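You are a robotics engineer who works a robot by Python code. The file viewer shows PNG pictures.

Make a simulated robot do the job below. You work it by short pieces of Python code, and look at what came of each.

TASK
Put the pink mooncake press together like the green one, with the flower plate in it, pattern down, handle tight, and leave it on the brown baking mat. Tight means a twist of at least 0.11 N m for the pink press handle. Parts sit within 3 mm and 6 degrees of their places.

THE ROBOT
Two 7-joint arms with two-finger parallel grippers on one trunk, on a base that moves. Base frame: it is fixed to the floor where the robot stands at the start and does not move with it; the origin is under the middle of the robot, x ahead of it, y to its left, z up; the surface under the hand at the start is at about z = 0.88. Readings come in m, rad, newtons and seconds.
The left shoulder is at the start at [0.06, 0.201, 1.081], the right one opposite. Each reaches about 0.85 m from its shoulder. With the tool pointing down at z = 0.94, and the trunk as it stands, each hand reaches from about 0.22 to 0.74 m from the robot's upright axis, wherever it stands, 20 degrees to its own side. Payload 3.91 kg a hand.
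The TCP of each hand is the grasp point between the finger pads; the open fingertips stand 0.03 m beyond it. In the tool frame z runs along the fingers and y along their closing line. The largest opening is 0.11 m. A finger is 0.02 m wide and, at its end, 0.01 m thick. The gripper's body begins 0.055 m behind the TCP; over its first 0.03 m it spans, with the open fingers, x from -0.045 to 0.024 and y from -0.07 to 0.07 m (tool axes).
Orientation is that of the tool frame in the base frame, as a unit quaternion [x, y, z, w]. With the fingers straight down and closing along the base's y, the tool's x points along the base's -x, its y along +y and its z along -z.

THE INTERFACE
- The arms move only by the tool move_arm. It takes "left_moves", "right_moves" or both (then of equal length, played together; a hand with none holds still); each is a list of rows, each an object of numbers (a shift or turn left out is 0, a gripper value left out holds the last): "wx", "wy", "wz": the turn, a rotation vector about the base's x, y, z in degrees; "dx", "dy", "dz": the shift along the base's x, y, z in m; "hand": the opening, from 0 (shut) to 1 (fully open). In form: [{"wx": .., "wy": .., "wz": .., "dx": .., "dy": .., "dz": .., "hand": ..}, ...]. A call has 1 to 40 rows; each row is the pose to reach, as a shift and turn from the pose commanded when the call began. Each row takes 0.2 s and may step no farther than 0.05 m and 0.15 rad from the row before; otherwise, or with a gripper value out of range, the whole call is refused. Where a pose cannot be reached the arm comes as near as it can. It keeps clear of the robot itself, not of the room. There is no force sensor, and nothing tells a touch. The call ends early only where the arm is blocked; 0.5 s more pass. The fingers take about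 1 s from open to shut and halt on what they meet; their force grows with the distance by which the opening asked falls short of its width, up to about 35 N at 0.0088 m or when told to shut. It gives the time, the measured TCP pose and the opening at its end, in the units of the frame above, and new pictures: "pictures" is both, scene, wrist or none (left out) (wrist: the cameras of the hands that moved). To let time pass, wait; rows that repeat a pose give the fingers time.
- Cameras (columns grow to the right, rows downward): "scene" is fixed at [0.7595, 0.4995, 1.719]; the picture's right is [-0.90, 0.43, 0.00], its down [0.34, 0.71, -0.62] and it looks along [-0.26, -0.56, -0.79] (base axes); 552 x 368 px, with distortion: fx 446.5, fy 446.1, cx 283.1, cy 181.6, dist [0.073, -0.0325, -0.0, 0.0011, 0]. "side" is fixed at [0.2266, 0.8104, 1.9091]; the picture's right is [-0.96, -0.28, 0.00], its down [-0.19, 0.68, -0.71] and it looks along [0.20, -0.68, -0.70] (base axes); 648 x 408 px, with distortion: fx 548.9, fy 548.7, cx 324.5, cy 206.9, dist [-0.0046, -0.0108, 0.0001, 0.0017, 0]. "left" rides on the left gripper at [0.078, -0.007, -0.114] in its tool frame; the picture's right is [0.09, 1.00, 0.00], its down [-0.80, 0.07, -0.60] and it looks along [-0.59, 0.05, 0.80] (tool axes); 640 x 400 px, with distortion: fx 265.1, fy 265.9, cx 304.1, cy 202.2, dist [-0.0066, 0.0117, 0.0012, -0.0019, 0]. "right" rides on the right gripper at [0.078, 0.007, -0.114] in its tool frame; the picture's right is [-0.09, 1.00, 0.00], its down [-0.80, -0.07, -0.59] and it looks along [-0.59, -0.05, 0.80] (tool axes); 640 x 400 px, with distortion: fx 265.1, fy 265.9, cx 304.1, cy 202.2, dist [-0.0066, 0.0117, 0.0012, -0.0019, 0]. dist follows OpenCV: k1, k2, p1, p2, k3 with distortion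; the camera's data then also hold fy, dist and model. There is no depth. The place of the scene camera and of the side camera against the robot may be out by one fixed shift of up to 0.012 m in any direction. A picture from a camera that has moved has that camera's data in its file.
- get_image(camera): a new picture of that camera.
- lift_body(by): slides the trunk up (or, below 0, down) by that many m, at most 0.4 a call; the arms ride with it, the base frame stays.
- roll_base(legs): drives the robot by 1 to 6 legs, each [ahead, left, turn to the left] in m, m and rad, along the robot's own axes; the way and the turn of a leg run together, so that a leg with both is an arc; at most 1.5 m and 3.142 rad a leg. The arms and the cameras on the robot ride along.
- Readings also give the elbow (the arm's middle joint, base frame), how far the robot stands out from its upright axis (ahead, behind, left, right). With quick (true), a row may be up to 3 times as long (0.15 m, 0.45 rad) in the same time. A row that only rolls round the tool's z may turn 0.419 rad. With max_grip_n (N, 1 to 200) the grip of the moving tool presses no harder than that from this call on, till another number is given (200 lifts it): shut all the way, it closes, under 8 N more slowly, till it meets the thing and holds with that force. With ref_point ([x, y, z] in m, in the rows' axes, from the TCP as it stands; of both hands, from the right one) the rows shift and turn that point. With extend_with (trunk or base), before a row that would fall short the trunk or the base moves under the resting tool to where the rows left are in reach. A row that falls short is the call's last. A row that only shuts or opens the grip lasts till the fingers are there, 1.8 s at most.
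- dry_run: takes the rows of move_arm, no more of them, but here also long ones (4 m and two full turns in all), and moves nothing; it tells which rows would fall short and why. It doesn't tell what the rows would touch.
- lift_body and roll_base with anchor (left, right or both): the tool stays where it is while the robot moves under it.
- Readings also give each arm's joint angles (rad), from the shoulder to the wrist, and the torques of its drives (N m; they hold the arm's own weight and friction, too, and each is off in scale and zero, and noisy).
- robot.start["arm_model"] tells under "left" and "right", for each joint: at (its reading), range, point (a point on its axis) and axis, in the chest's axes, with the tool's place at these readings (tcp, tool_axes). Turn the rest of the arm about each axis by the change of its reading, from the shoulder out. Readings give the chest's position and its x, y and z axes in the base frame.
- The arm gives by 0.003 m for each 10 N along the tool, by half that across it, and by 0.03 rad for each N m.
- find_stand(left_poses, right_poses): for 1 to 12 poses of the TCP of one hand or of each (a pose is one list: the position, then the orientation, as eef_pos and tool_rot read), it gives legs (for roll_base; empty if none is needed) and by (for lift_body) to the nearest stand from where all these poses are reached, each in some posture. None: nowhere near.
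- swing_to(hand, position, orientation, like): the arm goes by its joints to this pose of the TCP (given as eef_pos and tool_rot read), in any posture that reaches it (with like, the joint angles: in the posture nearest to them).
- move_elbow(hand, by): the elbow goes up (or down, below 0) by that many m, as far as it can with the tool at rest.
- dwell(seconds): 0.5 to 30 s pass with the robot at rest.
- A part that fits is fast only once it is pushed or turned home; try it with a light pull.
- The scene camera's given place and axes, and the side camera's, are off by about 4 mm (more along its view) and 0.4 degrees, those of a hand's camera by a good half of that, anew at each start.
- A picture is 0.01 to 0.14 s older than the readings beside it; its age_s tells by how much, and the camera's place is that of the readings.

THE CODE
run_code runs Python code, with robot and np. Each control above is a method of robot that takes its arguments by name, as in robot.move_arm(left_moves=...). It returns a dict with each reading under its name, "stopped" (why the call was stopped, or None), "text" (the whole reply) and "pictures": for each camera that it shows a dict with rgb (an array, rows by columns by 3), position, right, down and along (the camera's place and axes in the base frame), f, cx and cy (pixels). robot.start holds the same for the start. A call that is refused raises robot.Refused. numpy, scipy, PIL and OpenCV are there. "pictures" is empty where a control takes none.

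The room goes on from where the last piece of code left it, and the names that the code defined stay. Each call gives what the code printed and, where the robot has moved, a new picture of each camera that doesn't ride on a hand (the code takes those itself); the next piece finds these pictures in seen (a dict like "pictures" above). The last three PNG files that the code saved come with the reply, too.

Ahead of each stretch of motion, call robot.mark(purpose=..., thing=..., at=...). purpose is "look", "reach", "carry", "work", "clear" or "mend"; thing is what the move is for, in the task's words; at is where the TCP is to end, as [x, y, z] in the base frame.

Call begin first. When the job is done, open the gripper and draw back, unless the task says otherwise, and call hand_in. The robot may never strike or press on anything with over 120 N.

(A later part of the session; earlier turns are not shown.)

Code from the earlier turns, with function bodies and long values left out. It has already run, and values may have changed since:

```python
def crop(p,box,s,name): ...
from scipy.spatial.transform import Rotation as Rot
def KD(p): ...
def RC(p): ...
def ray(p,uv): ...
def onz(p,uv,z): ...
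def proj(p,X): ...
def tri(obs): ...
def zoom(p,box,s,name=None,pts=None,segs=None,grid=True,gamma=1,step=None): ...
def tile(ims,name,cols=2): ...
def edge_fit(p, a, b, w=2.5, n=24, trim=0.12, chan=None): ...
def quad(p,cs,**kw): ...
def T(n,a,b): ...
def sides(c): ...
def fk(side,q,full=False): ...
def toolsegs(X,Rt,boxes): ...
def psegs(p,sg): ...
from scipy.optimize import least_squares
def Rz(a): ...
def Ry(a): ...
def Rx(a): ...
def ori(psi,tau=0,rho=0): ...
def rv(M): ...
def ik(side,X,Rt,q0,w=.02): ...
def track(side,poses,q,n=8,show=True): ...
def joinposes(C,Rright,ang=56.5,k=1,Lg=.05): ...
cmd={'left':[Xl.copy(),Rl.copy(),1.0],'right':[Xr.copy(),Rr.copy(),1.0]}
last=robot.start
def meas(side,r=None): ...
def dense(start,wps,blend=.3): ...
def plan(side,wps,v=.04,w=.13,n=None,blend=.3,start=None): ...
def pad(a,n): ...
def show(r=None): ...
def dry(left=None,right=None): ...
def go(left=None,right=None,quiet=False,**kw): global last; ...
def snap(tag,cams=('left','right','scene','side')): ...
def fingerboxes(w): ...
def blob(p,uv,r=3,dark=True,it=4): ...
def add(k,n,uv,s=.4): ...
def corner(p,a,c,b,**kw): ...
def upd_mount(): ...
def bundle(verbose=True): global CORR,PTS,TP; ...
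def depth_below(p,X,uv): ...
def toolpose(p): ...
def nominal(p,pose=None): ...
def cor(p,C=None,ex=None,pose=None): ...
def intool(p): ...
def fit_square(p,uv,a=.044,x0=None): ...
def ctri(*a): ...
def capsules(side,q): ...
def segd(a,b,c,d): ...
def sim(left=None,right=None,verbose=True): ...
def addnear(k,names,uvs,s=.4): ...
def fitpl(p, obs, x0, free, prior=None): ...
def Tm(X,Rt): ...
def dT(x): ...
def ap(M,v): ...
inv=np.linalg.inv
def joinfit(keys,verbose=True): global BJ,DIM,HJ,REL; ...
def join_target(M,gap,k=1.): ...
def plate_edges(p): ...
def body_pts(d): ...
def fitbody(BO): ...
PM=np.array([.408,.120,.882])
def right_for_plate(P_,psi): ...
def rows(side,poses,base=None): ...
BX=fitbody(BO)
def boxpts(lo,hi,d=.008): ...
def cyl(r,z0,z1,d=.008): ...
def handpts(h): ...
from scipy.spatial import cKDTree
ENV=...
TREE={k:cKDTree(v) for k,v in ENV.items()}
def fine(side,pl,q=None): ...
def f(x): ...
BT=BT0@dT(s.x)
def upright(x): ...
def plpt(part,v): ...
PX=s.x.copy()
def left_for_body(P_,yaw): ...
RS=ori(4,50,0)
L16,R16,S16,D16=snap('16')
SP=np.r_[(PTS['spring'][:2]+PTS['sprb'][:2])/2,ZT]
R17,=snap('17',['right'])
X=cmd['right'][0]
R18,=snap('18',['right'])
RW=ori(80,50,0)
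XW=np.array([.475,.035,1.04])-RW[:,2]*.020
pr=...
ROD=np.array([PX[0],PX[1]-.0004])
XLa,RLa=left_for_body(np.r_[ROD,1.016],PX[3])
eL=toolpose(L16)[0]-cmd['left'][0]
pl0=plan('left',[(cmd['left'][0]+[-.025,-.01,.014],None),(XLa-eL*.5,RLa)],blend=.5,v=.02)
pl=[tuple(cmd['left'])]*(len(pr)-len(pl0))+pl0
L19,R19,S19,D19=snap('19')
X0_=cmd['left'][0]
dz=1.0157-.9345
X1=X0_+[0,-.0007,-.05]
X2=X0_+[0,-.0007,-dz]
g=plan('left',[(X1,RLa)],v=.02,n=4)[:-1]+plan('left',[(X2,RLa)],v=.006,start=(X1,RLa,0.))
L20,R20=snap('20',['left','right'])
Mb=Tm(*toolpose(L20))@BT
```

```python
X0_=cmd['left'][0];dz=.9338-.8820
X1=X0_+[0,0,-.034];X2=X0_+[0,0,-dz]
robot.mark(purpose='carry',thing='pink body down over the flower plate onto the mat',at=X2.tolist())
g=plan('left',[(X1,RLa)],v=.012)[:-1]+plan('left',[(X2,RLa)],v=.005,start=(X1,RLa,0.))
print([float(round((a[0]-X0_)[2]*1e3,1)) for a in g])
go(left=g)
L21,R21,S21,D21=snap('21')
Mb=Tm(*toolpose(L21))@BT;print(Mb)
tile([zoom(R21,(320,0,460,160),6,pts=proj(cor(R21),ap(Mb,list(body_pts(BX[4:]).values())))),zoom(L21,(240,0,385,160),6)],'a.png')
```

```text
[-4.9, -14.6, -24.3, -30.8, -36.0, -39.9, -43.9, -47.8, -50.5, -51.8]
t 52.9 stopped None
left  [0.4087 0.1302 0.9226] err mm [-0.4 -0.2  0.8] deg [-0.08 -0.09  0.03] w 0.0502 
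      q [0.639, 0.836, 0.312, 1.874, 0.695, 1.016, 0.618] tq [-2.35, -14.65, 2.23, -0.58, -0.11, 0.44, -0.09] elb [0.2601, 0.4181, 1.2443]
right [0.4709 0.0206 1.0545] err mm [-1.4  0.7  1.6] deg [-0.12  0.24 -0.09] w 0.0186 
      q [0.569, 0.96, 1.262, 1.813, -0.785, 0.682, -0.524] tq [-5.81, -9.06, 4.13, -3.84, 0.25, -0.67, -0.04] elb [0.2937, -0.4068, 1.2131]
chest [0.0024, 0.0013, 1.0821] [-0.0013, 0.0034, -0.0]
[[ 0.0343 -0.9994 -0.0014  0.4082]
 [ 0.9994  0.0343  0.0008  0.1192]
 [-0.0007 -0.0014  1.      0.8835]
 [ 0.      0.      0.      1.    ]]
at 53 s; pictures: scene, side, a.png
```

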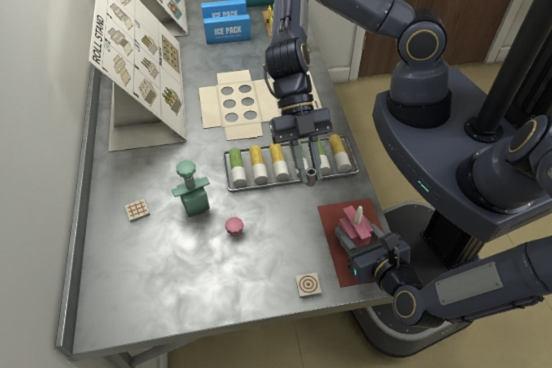

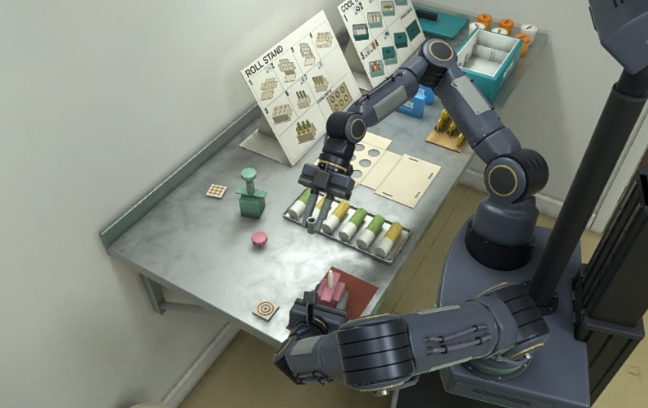

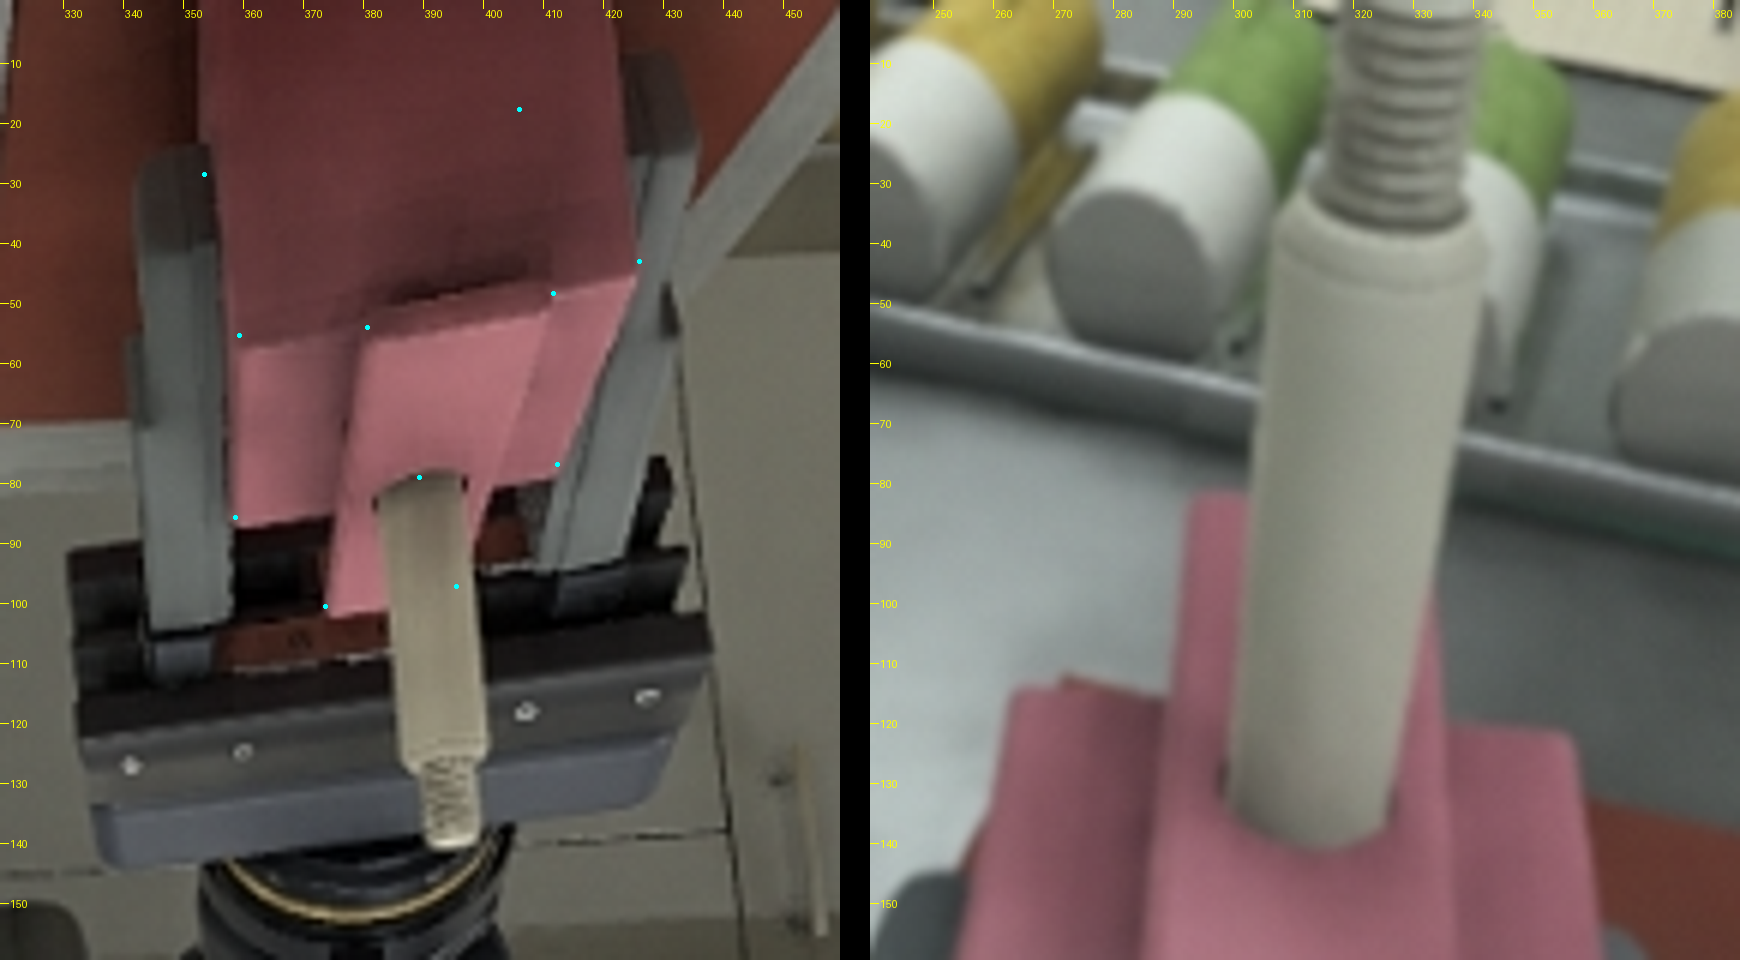

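```python
upd_mount()
X17=(toolpose(R17)[0]+toolpose(R18)[0])/2;R17_=Rot.from_matrix([toolpose(R17)[1],toolpose(R18)[1]]).mean().as_matrix()
ST=inv(Tm(X17,R17_))@Tm(np.r_[SP[:2],.8808],Rz(4));ST[1,3]=0;print(ST)
def circ(M,r,z,n=24): return ap(M,[[r*np.cos(a),r*np.sin(a),z] for a in np.linspace(0,2*np.pi,n,endpoint=False)])
TIP=np.array([.4081,.1208,1.0063])
def right_for_spring(P_,psi):
    M=Tm(P_,Rz(psi))@inv(ST);return M[:3,3],M[:3,:3]
Xs,Rs=right_for_spring(TIP+[0,0,.005],80)
eR=(toolpose(R19)[0]+toolpose(R20)[0])/2-cmd['right'][0];print(eR)
g=plan('right',[(Xs-eR*.5+[.01,-.012,.004],Rs),(Xs-eR*.5,Rs)],v=.025)
sim(None,g);dry(None,g+[(Xs-[0,0,.055],Rs,0.)])
robot.mark(purpose='carry',thing='spring onto the plunger rod',at=(Xs-[0,0,.055]).tolist())
go(right=g)
L22,R22,S22,D22=snap('22')
Ms=Tm(*toolpose(R22))@ST;print(Ms)
cp=np.vstack([circ(Ms,.01,0,12),circ(Ms,.01,.0345,12),[TIP]])
tile([zoom(R22,(260,95,340,215),7,pts=proj(cor(R22),cp)),zoom(S22,(340,180,380,230),16,pts=proj(cor(S22),cp)),zoom(D22,(310,240,350,290),16,pts=proj(cor(D22),cp))],'a.png',3)
```

```text
[[-0.6442  0.001  -0.7649  0.0152]
 [-0.0016  1.      0.0027  0.    ]
 [ 0.7649  0.003  -0.6442  0.0334]
 [ 0.      0.      0.      1.    ]]
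[-0.0009  0.0004  0.0017]
arm-arm mm [105  98  93  86  71  63  60] {'green': 139, 'easel': 310, 'table': 14} {'left': array([0.64, 0.84, 0.31, 1.87, 0.7 , 1.02, 0.62]), 'right': array([ 0.26,  0.86,  1.05,  1.95, -0.9 ,  0.41, -0.18])}
dry 8 every row is in reach
t 55.2 stopped None
left  [0.4086 0.1301 0.9225] err mm [-0.5 -0.3  0.7] deg [-0.26 -0.   -0.13] w 0.0502 
      q [0.639, 0.838, 0.312, 1.874, 0.696, 1.018, 0.62] tq [-2.56, -16.01, 2.01, -0.78, -0.12, 0.32, -0.03] elb [0.2629, 0.42, 1.2426]
right [0.4049 0.1048 1.0445] err mm [-1.  -0.3  1. ] deg [-0.    0.18 -0.05] w 0.0186 
      q [0.251, 0.838, 1.033, 1.958, -0.888, 0.394, -0.18] tq [-4.96, -8.15, 3.61, -5.34, 0.07, -0.77, -0.07] elb [0.3026, -0.335, 1.2741]
chest [0.0023, 0.0015, 1.082] [-0.0013, 0.0034, -0.0]
[[ 0.1754 -0.9845  0.0027  0.4079]
 [ 0.9845  0.1754  0.0001  0.1198]
 [-0.0006  0.0027  1.      1.0113]
 [ 0.      0.      0.      1.    ]]
at 55 s; pictures: scene, side, a.png
```

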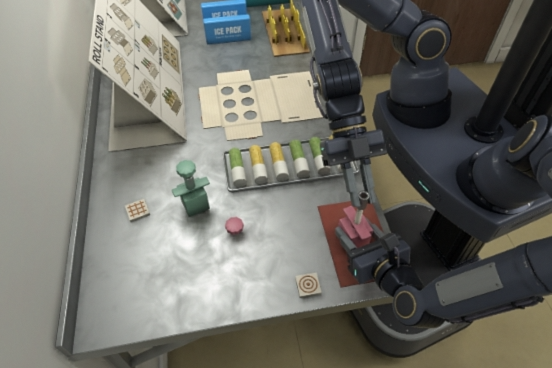

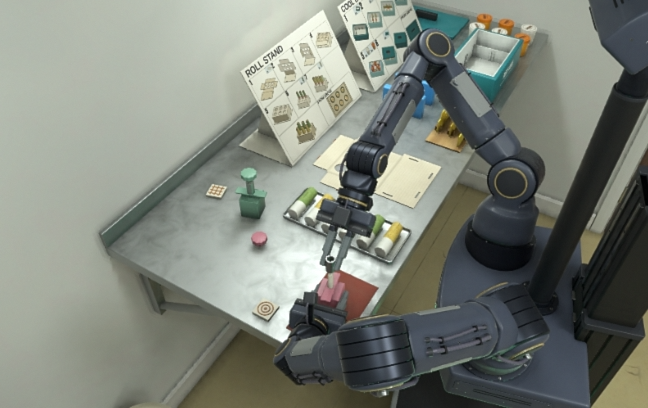

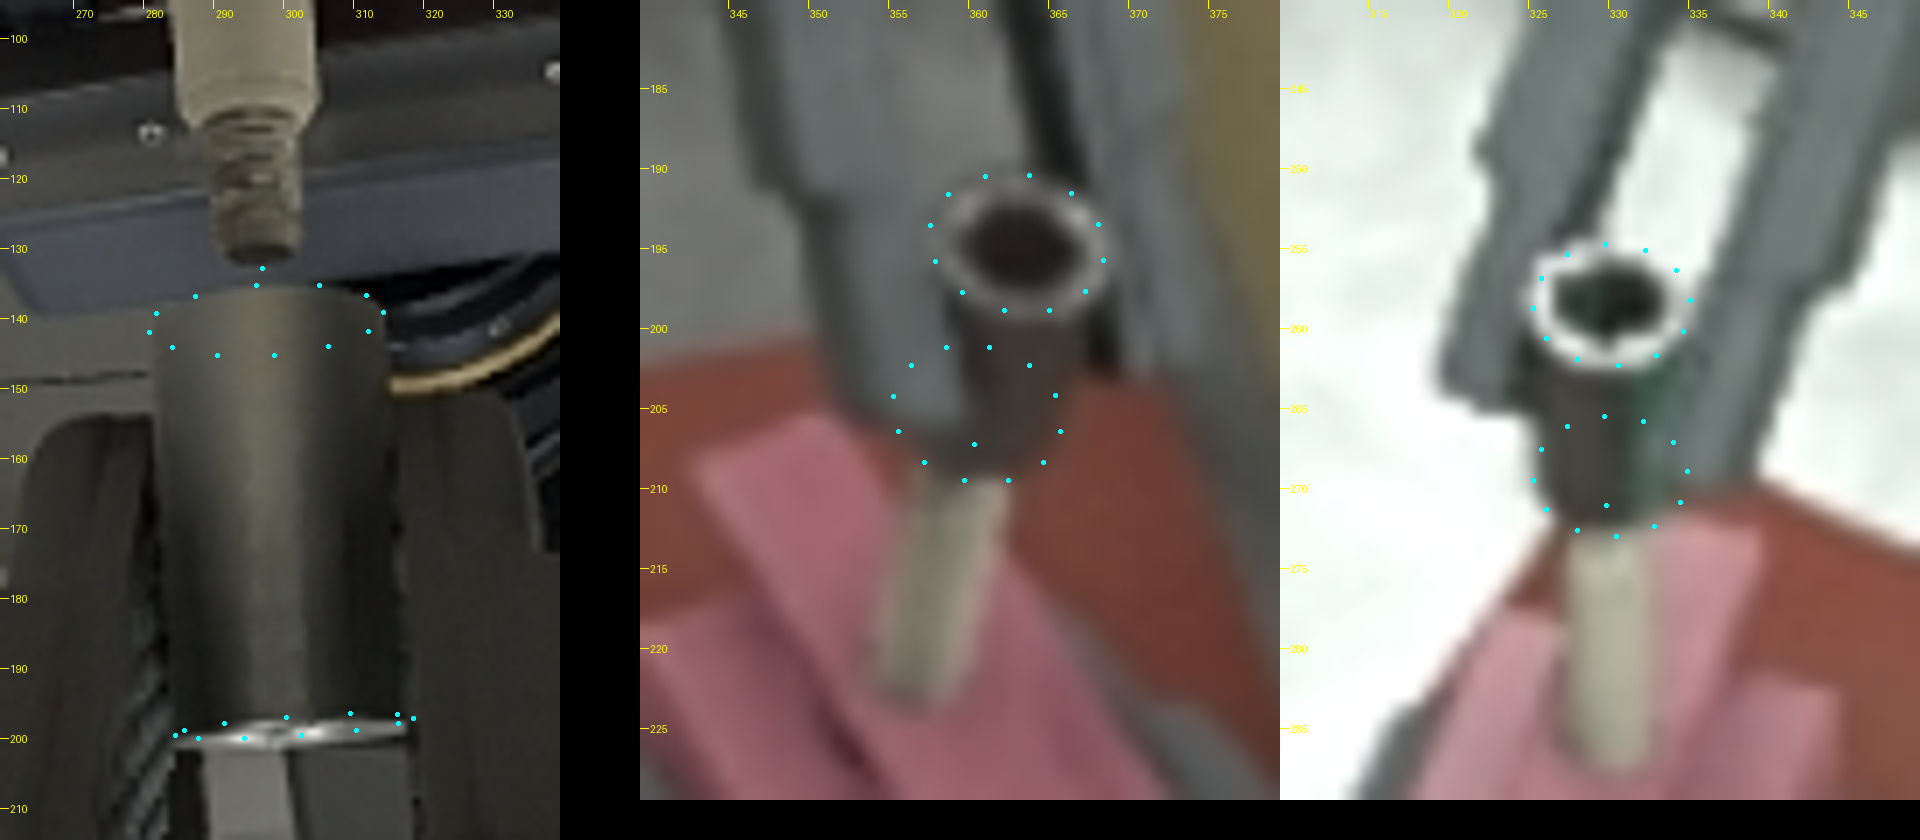

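```python
X0_=cmd['right'][0]+[0,.0006,0]
X1=X0_-[0,0,.023]
go(right=plan('right',[(X1,Rs)],v=.007))
L23,R23=snap('23',['left','right'])
Ms=Tm(*toolpose(R23))@ST;print(Ms[:3,3])
cp=np.vstack([circ(Ms,.01,0,12),circ(Ms,.01,.0345,12)])
tile([zoom(R23,(260,95,340,215),7,pts=proj(cor(R23),cp)),zoom(L23,(270,0,380,140),6,pts=proj(cor(L23),cp))],'a.png',2)
```

```text
t 56.7 stopped None
left  [0.4085 0.1301 0.9225] err mm [-0.6 -0.3  0.7] deg [-0.26 -0.04  0.09] w 0.0502 
      q [0.639, 0.834, 0.312, 1.874, 0.696, 1.019, 0.621] tq [-2.68, -16.2, 2.08, -0.71, -0.11, 0.15, 0.0] elb [0.2621, 0.4202, 1.2436]
right [0.4058 0.1055 1.0197] err mm [-0.1 -0.2 -0.8] deg [-0.05  0.07 -0.19] w 0.0186 
      q [0.237, 0.869, 0.976, 1.977, -0.96, 0.339, -0.143] tq [-6.18, -8.62, 3.62, -4.4, 0.09, -0.79, -0.03] elb [0.312, -0.3317, 1.2648]
chest [0.0029, 0.0008, 1.0807] [-0.0013, 0.0034, -0.0]
[0.4082 0.1207 0.9867]
at 57 s; pictures: scene, side, a.png
```

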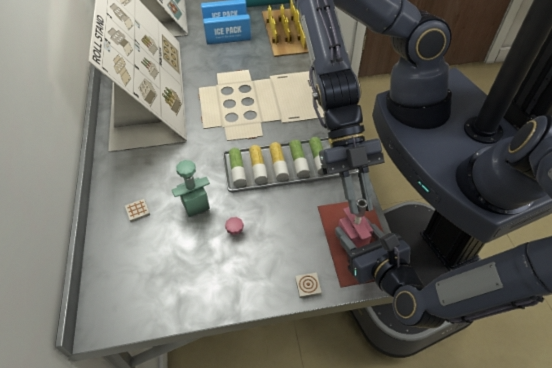

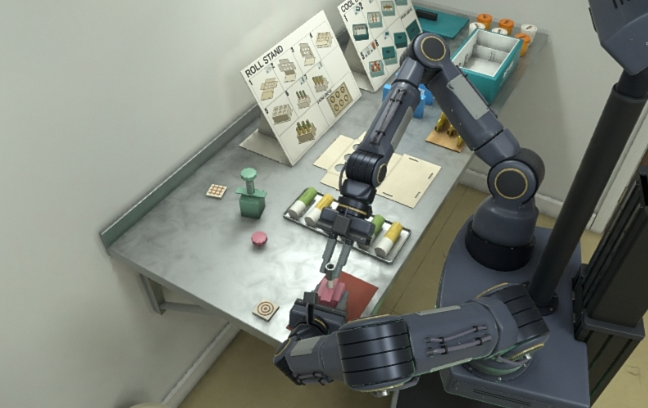

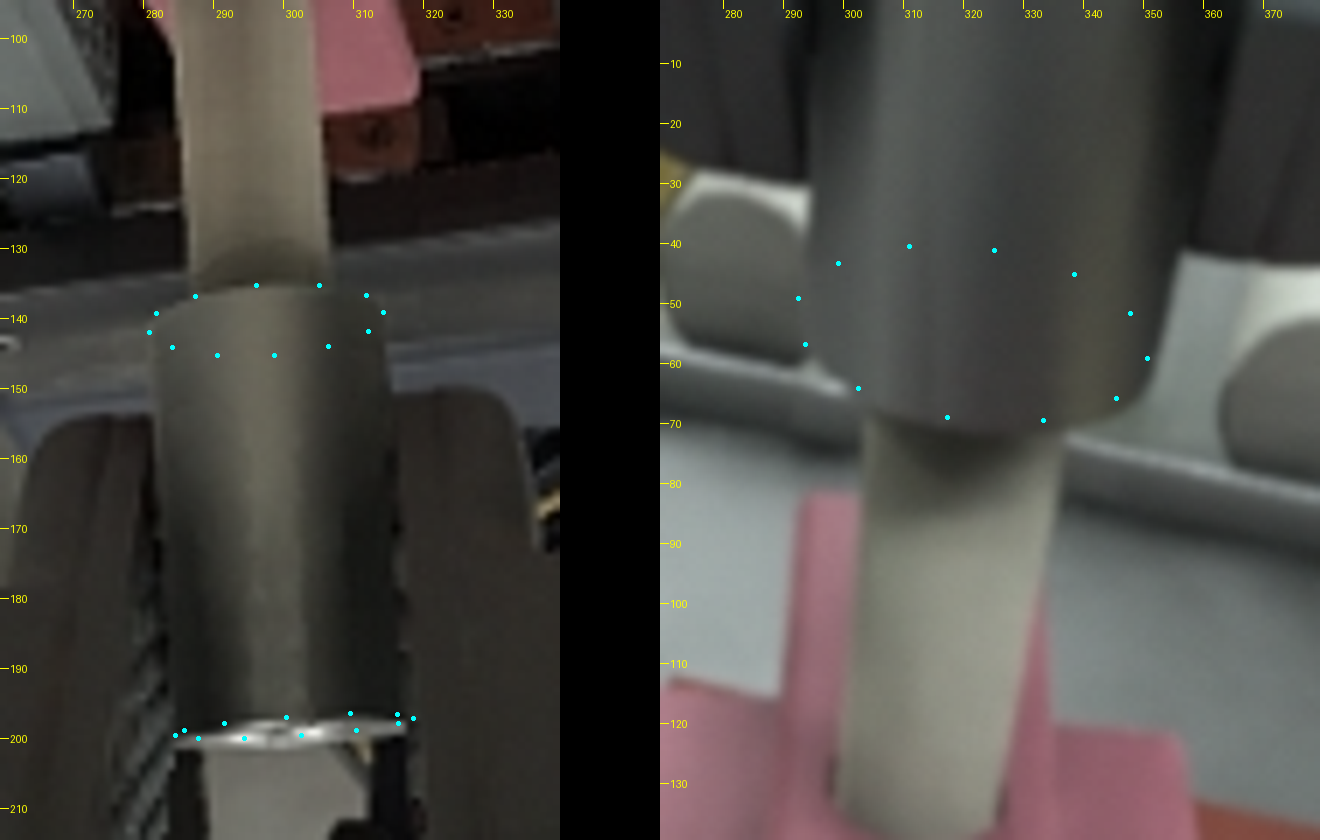

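```python
X2=cmd['right'][0]-[0,0,.9867-.9535]
go(right=plan('right',[(X2,Rs)],v=.011))
L24,R24=snap('24',['left','right'])
Ms=Tm(*toolpose(R24))@ST;print(Ms[:3,3])
zoom(L24,(250,0,390,170),6,'a.png')
KN=np.array([.6257,-.0129,.904])
del TREE['knob'];ENV['rod']=np.vstack([cyl(.006,0,.124,.004),boxpts((-.011,-.04,.06),(.011,.04,.071),.004)])+PM;TREE['rod']=cKDTree(ENV['rod'])
RK=ori(72);XK=KN+[0,0,.0297-.0125]
pr=[(X2,Rs,.36)]+plan('right',[(X2-Rs[:,2]*.06,None,.45),((.54,.01,1.04),ori(75,20),.56),(XK+[0,0,.05],RK,.56)],start=(X2,Rs,.36),blend=.45)
fine('right',pr+[(XK,RK,.56)]);r_=dry(None,pr+[(XK,RK,.56)])
```

```text
t 58.2 stopped None
left  [0.4085 0.1301 0.9225] err mm [-0.6 -0.3  0.7] deg [-0.26 -0.   -0.13] w 0.0502 
      q [0.639, 0.834, 0.312, 1.876, 0.696, 1.018, 0.621] tq [-2.57, -15.64, 2.15, -0.82, -0.1, 0.3, -0.06] elb [0.2621, 0.4202, 1.2436]
right [0.4044 0.1052 0.9876] err mm [-1.5 -0.5  0.3] deg [-0.    0.18 -0.05] w 0.0186 
      q [0.199, 0.899, 0.86, 1.995, -1.023, 0.237, -0.124] tq [-6.41, -8.89, 3.26, -3.79, 0.0, -0.79, 0.01] elb [0.3198, -0.323, 1.261]
chest [0.003, 0.0008, 1.0807] [-0.0013, 0.0034, -0.0]
[0.4083 0.1208 0.9542]
{'green': (35, 11), 'easel': (221, 11), 'tray': (56, 0), 'grid': (136, 11), 'rod': (11, 0)} table 11 [-0.1   1.3   0.65  0.8  -0.97  1.41 -0.59]
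dry 12 every row is in reach
at 58 s; pictures: scene, side, a.png
```

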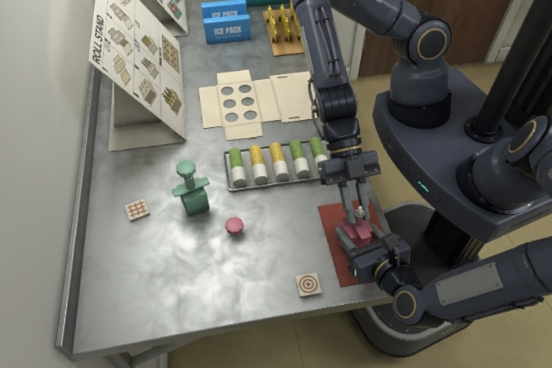

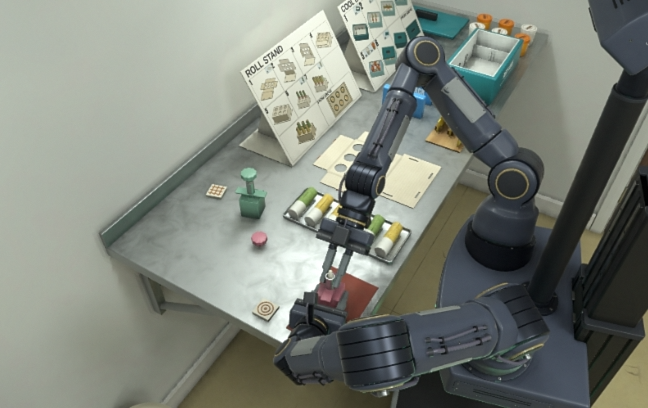

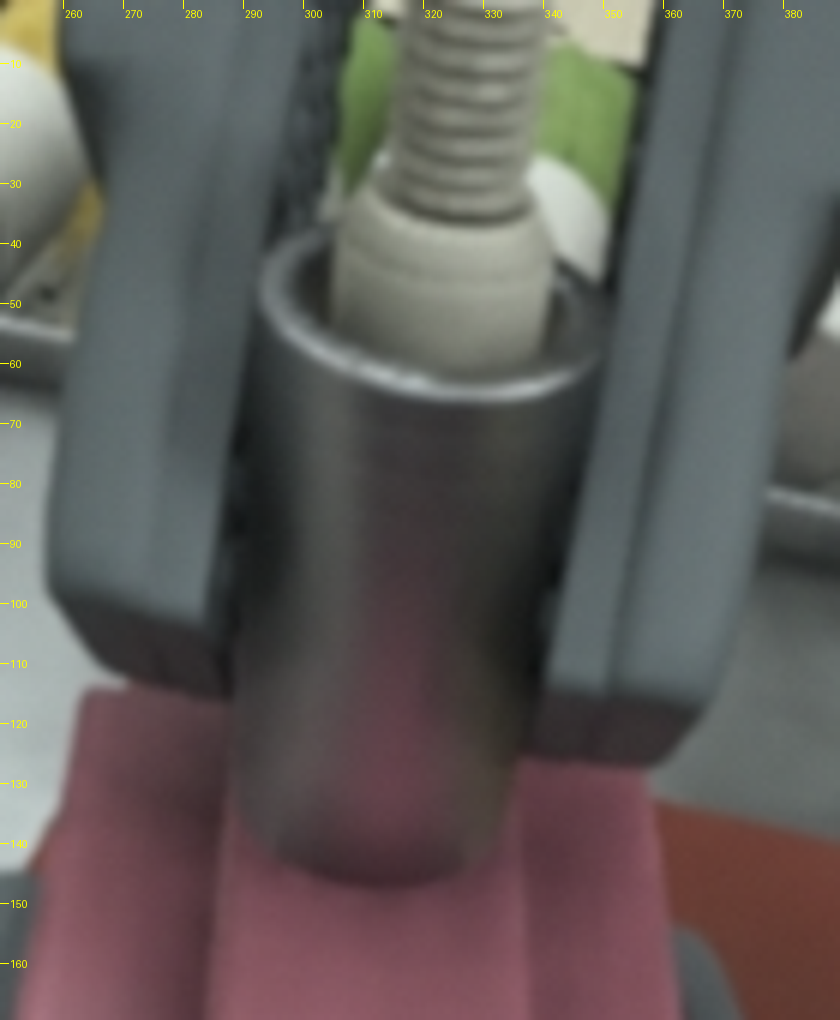

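```python
robot.mark(purpose='clear',thing='spring',at=(X2-Rs[:,2]*.06).tolist())
go(right=pr[:1],quiet=True);print(last['right_width'])
robot.mark(purpose='reach',thing='pink press handle',at=XK.tolist())
go(right=pr[1:])
L25,R25,S25,D25=snap('25')
tile([zoom(R25,(255,85,345,175),10,pts=proj(cor(R25),circ(Tm(KN,np.eye(3)),.02,0))),zoom(L25,(250,0,390,170),5.3)],'a.png')
```

```text
0.04
t 62.1 stopped None
left  [0.4084 0.1301 0.9225] err mm [-0.7 -0.3  0.7] deg [-0.31  0.05 -0.07] w 0.0502 
      q [0.639, 0.836, 0.312, 1.876, 0.696, 1.016, 0.618] tq [-2.34, -15.92, 1.98, -0.91, -0.09, 0.21, -0.07] elb [0.2603, 0.4201, 1.2452]
right [ 0.626  -0.0108  0.9717] err mm [0.3 2.1 0.5] deg [-0.23  0.12  0.02] w 0.0614 
      q [-0.124, 1.239, 0.695, 0.775, -0.969, 1.504, -0.599] tq [-8.59, -13.58, 2.13, -5.28, 0.02, -0.04, -0.02] elb [0.3773, -0.2016, 1.1992]
chest [0.0025, 0.0005, 1.0828] [-0.0013, 0.0034, -0.0]
at 62 s; pictures: scene, side, a.png
```

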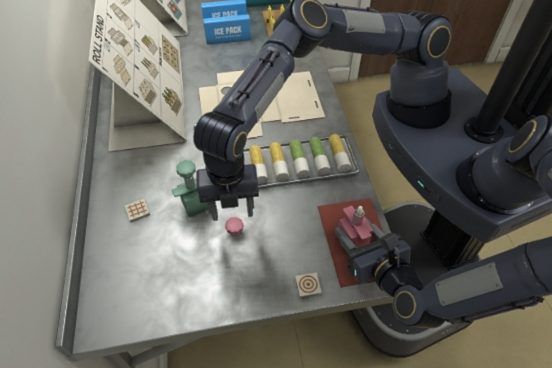

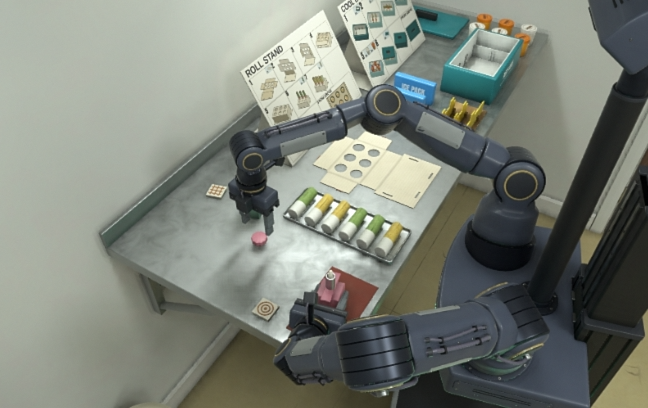

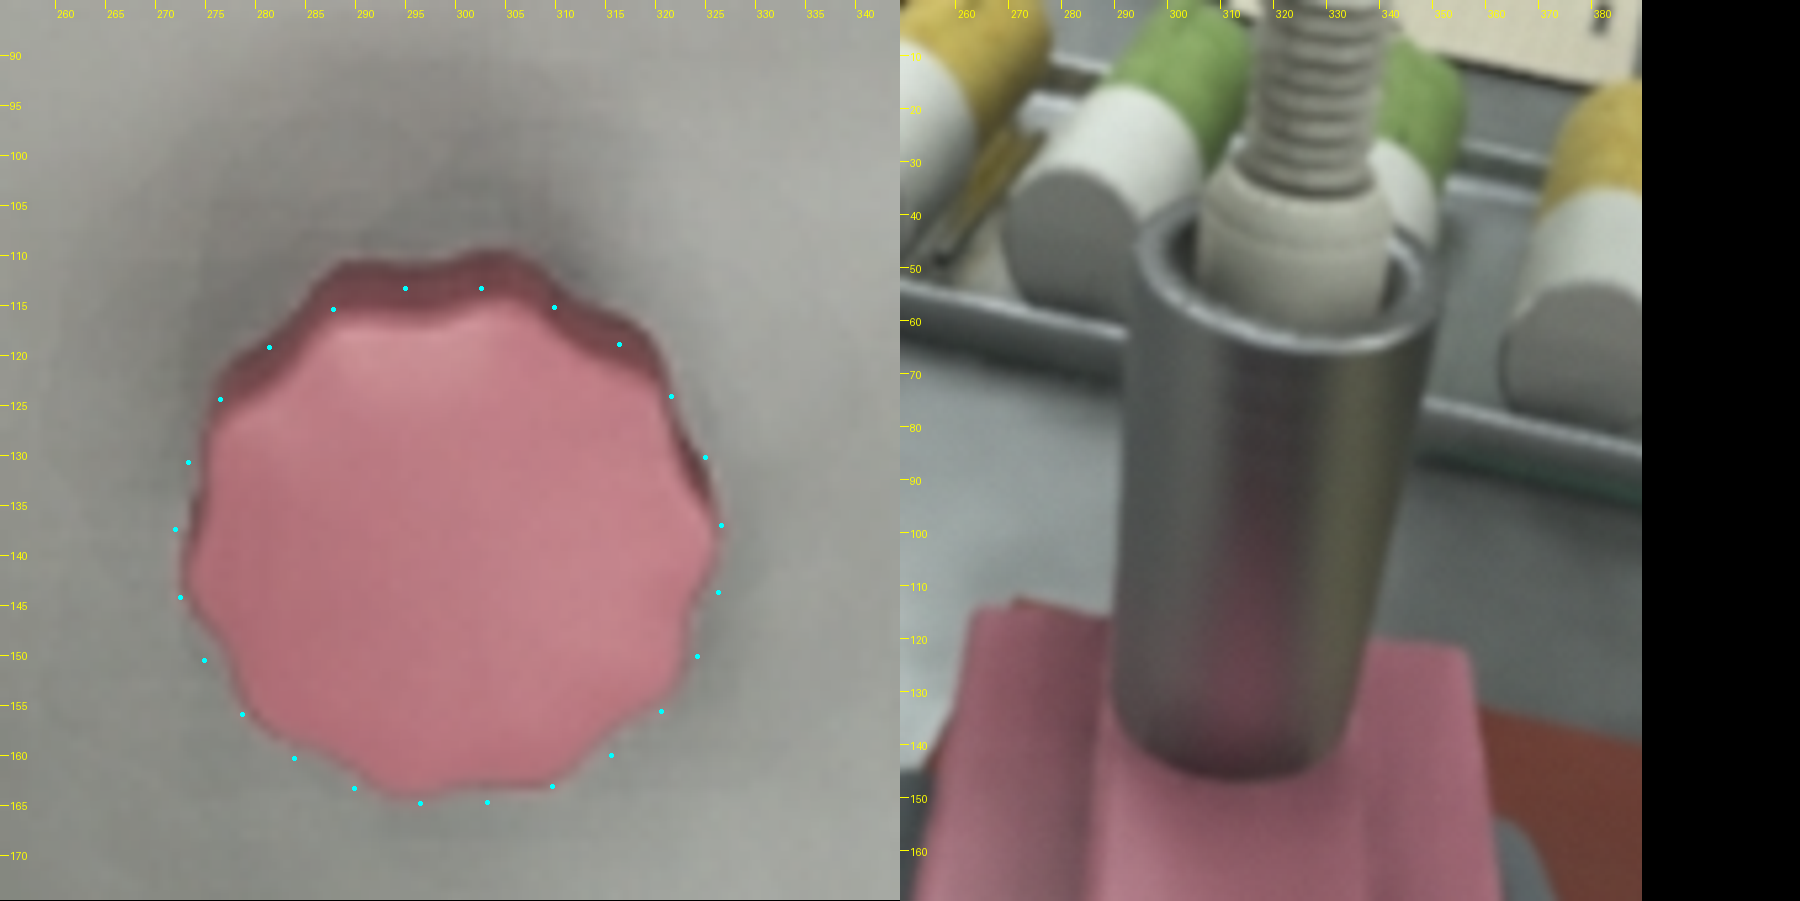

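```python
def fitknob(c,uv,z,free_z=False,r0=.0195):
    uv=np.array(uv,float);W=np.array([onz(c,q,z) for q in uv]);m=W.mean(0);d=W-m;an=np.arctan2(d[:,1],d[:,0]);ph=np.angle(np.exp(10j*an).mean())/10
    k=np.round((an-ph)/(np.pi/5));A=ph+k*np.pi/5
    s=least_squares(lambda x:(W[:,:2]-x[:2]-x[2]*np.c_[np.cos(A+x[3]),np.sin(A+x[3])]).ravel(),[m[0],m[1],r0,0],x_scale=.001)
    return s.x[:2],s.x[2],np.degrees(ph+s.x[3]),np.abs(s.fun).max()
lob=[(288.5,115.8),(304.5,114.2),(319.3,123),(326.2,138.3),(322,153.3),(309.7,163.2),(295,164.2),(280.3,157),(273.3,142),(275.3,127)]
for z in(.902,.903,.904): print(z,fitknob(cor(R25),lob,z))
cK,rK,ph,_=fitknob(cor(R25),lob,.903)
yaw=min([ph+36*k for k in range(-5,8)],key=lambda a:abs(a-85));print(yaw)   # closing line = yaw+90 = through a valley
RK=ori(yaw);XK=np.r_[cK,.904+.0297-.013]
eR=toolpose(R25)[0]-cmd['right'][0];print(eR)
g=plan('right',[(XK+[0,0,.018]-eR*.6,RK,.52),(XK-eR*.6,RK,.5)],v=.02);fine('right',g)
go(right=g)
R26,=snap('26',['right'])
zoom(R26,(245,120,355,215),10,'a.png',pts=proj(intool(R26),circ(Tm([0,0,.0177],np.eye(3)),rK,0)))
```

```text
0.902 (array([ 0.626 , -0.0122]), np.float64(0.019815157060161633), np.float64(-17.52367637835548), np.float64(0.0006096710990309354))
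0.903 (array([ 0.6258, -0.0126]), np.float64(0.019708041263641344), np.float64(-17.52368088686399), np.float64(0.0006063749022357998))
0.904 (array([ 0.6257, -0.0129]), np.float64(0.019600925467035343), np.float64(-17.523685398968535), np.float64(0.0006030787100810703))
90.47631911313601
[-0.0003  0.001   0.0001]
{'green': (10, 5), 'easel': (214, 5), 'tray': (86, 5), 'grid': (141, 5), 'rod': (155, 5)} table 10 [-0.1   1.3   0.64  0.8  -0.96  1.4  -0.92]
t 63.9 stopped None
left  [0.4083 0.1301 0.9225] err mm [-0.8 -0.3  0.7] deg [-0.2   0.03  0.04] w 0.0502 
      q [0.639, 0.831, 0.314, 1.878, 0.696, 1.018, 0.621] tq [-2.38, -15.85, 2.0, -0.94, -0.07, 0.23, -0.07] elb [0.2621, 0.4205, 1.245]
right [ 0.6257 -0.0131  0.9195] err mm [-0.3  0.  -1.2] deg [-0.16  0.16  0.17] w 0.0553 
      q [-0.079, 1.304, 0.709, 0.819, -1.026, 1.424, -0.895] tq [-8.79, -13.44, 2.5, -4.81, 0.04, -0.04, 0.0] elb [0.3858, -0.2066, 1.172]
chest [0.0018, 0.0004, 1.0794] [-0.0013, 0.0034, -0.0]
at 64 s; pictures: scene, side, a.png
```

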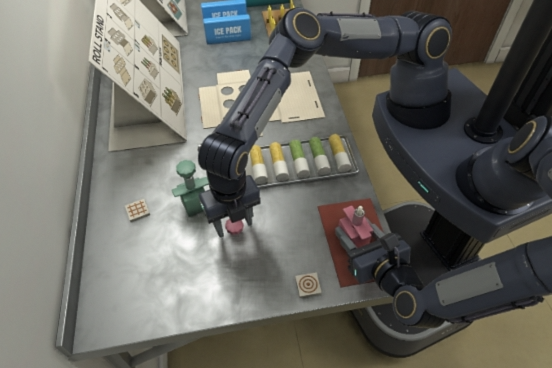

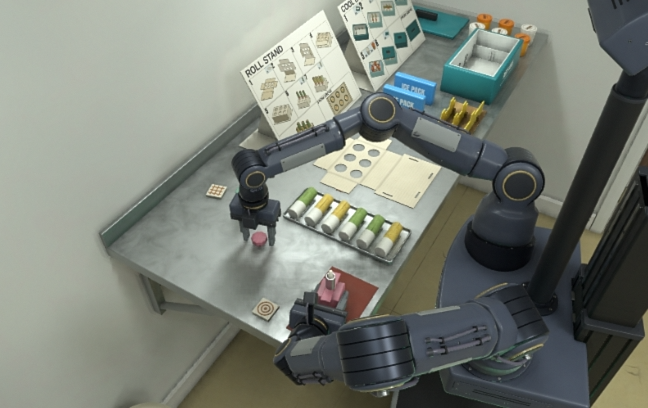

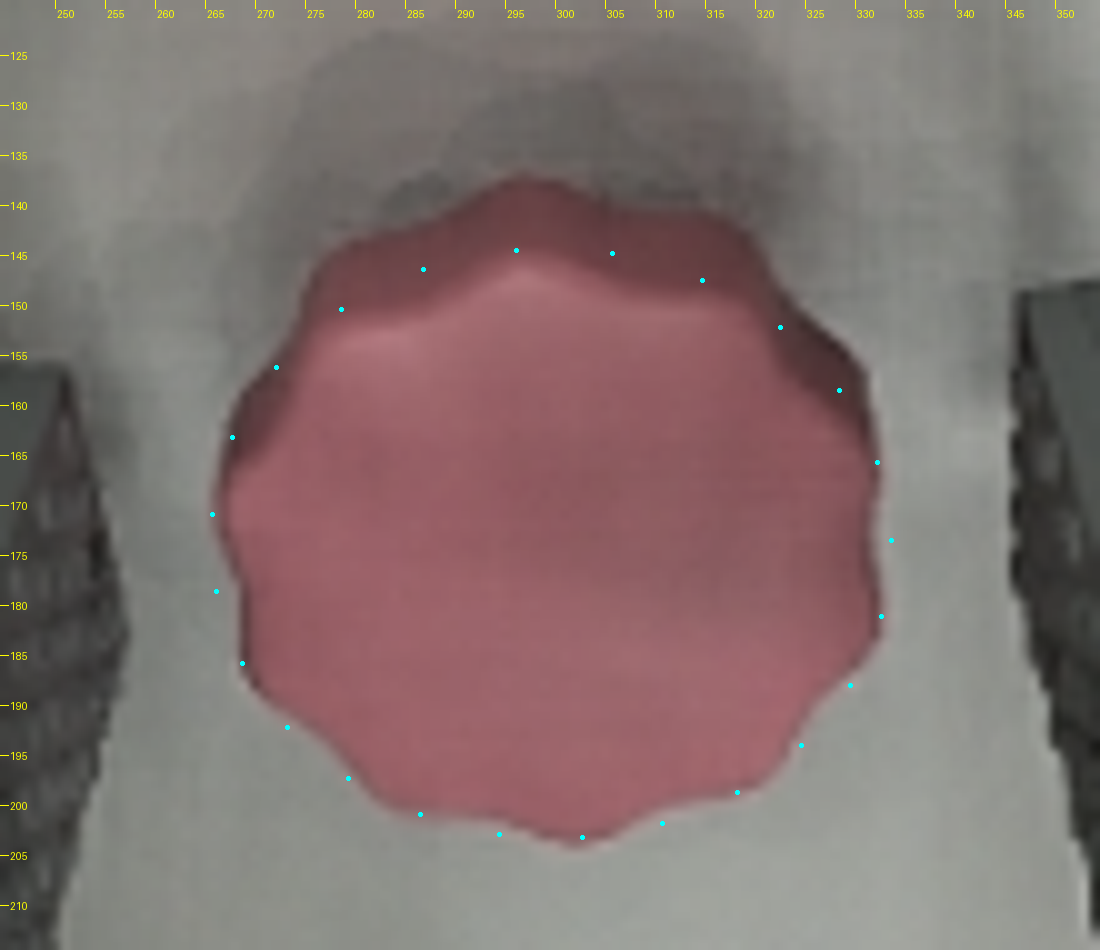

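```python
X=cmd['right'][0]
go(right=[(X,RK,0.)],max_grip_n=10,quiet=True);print(last['right_width'],last['time_s'])
R27,=snap('27',['right'])
zoom(R27,(245,120,355,215),10,'a.png',pts=proj(intool(R27),circ(Tm([0,0,.0168],np.eye(3)),rK,0)))
TIP=np.array([.4083,.1208,1.005])
XH=TIP+[0,0,.007+.039]
for Y0 in(195,205,215):
    pr=plan('right',[(X+[-.01,.005,.08],None),((.50,.07,1.075),ori((yaw+Y0)/2+10)),(XH+[0,0,.012],ori(Y0)),(XH,ori(Y0))],blend=.45)
    fine('right',pr);r_=dry(None,pr)
sim(None,pr)
```

```text
0.0367 65.9
{'green': (16, 0), 'easel': (218, 0), 'tray': (93, 0), 'grid': (148, 0), 'rod': (15, 17)} table 19 [-0.35  0.97  0.81  1.36 -0.83  1.45 -2.12]
dry 18 every row is in reach
{'green': (16, 0), 'easel': (218, 0), 'tray': (93, 0), 'grid': (148, 0), 'rod': (15, 18)} table 20 [-0.34  0.98  0.83  1.36 -0.85  1.46 -2.28]
dry 19 every row is in reach
{'green': (16, 0), 'easel': (218, 0), 'tray': (93, 0), 'grid': (148, 0), 'rod': (15, 20)} table 19 [-0.32  1.    0.87  1.36 -0.88  1.48 -2.44]
dry 21 every row is in reach
arm-arm mm [157 167 160 154 149 144 140 136 133 122 112 103  95  88  78  65  54  45  39  37  37] {'green': 23, 'easel': 230, 'table': 15} {'left': array([0.64, 0.83, 0.31, 1.88, 0.7 , 1.02, 0.62]), 'right': array([-0.29,  1.03,  0.94,  1.36, -0.93,  1.52, -2.41])}
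at 66 s; pictures: scene, side, a.png
```

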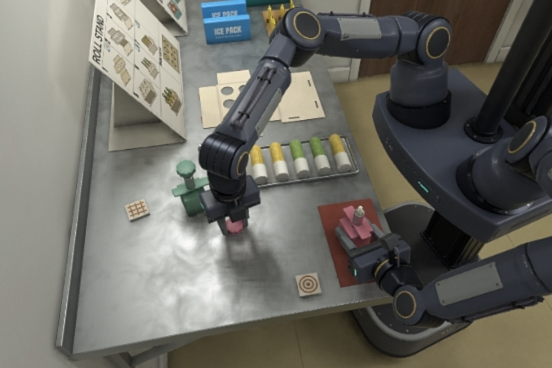

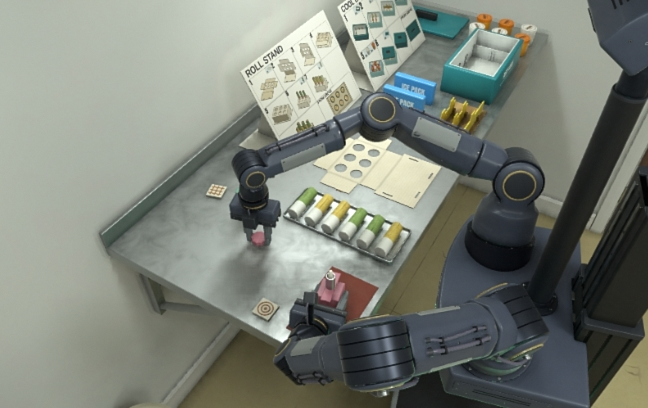

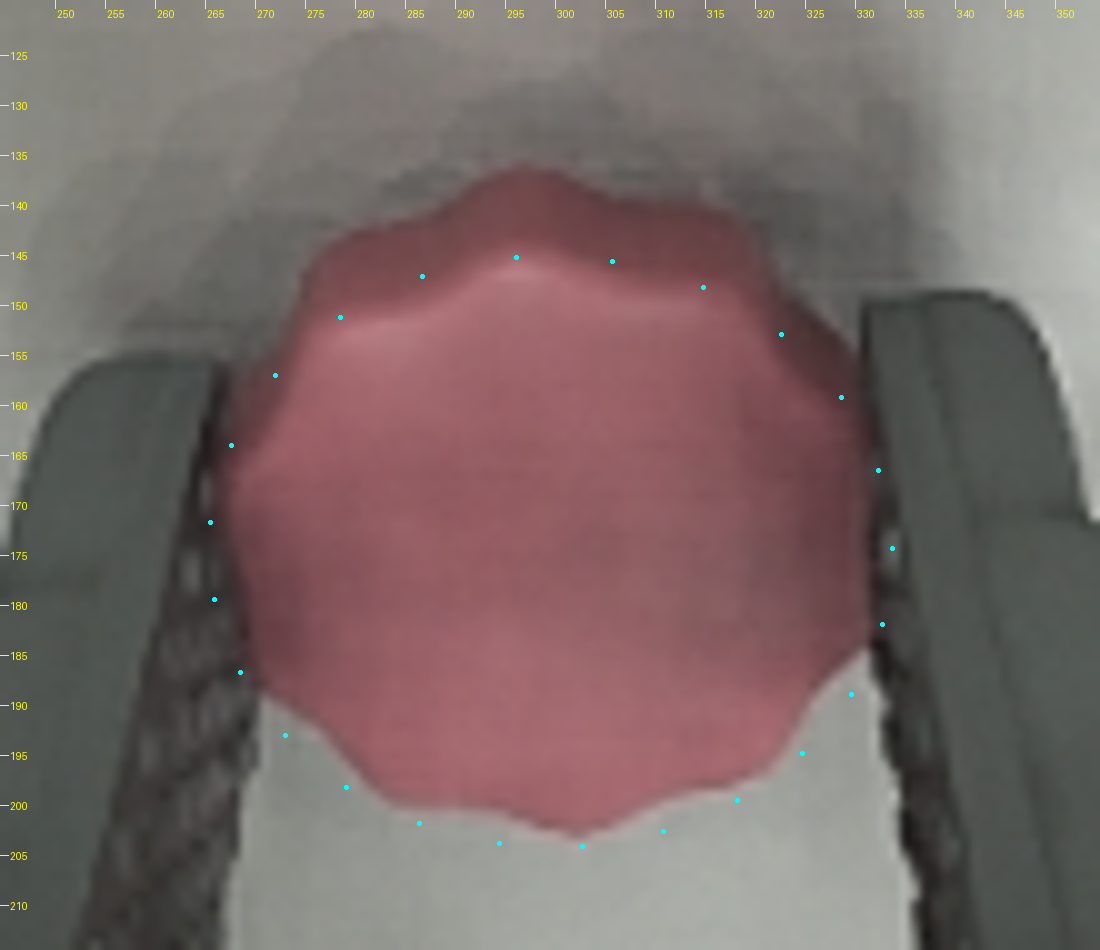

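```python
Y0=228.
XH=TIP+[0,0,.030+.0392]
pr=plan('right',[(X+[-.01,.005,.08],None),((.50,.07,1.085),ori((yaw+Y0)/2+15)),(XH,ori(Y0))],blend=.45,w=.14)
fine('right',pr);r_=dry(None,pr)
assert 'every row' in r_['text']
robot.mark(purpose='carry',thing='pink press handle to the tip of the plunger rod',at=(XH-[0,0,.03]).tolist())
go(right=pr)
L28,R28,S28,D28=snap('28')
cp=np.vstack([circ(Tm(TIP,np.eye(3)),.004,0,8),circ(Tm(TIP,np.eye(3)),.01,-.0175,12)])
tile([zoom(R28,(240,60,360,215),8,pts=proj(cor(R28),cp)),zoom(L28,(270,0,380,155),8,pts=proj(cor(L28),cp))],'a.png')
```

```text
{'green': (16, 0), 'easel': (218, 0), 'tray': (93, 0), 'grid': (148, 0), 'rod': (38, 20)} table 20 [-0.31  1.    0.95  1.32 -0.91  1.56 -2.66]
dry 21 every row is in reach
t 70.7 stopped None
left  [0.4083 0.1302 0.9225] err mm [-0.8 -0.2  0.7] deg [-0.08  0.04 -0.07] w 0.0502 
      q [0.637, 0.833, 0.312, 1.876, 0.696, 1.018, 0.621] tq [-2.4, -15.57, 1.97, -1.03, -0.06, 0.19, -0.06] elb [0.2621, 0.4205, 1.245]
right [0.4081 0.1206 1.0737] err mm [-0.2 -0.2 -0.5] deg [ 0.06  0.15 -0.1 ] w 0.0367 
      q [-0.241, 1.1, 1.152, 1.33, -1.056, 1.669, -2.576] tq [-6.65, -10.99, 3.48, -4.26, -0.01, -0.02, 0.02] elb [0.3541, -0.186, 1.2473]
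chest [0.0014, 0.0007, 1.0795] [-0.0013, 0.0034, -0.0]
at 71 s; pictures: scene, side, a.png
```

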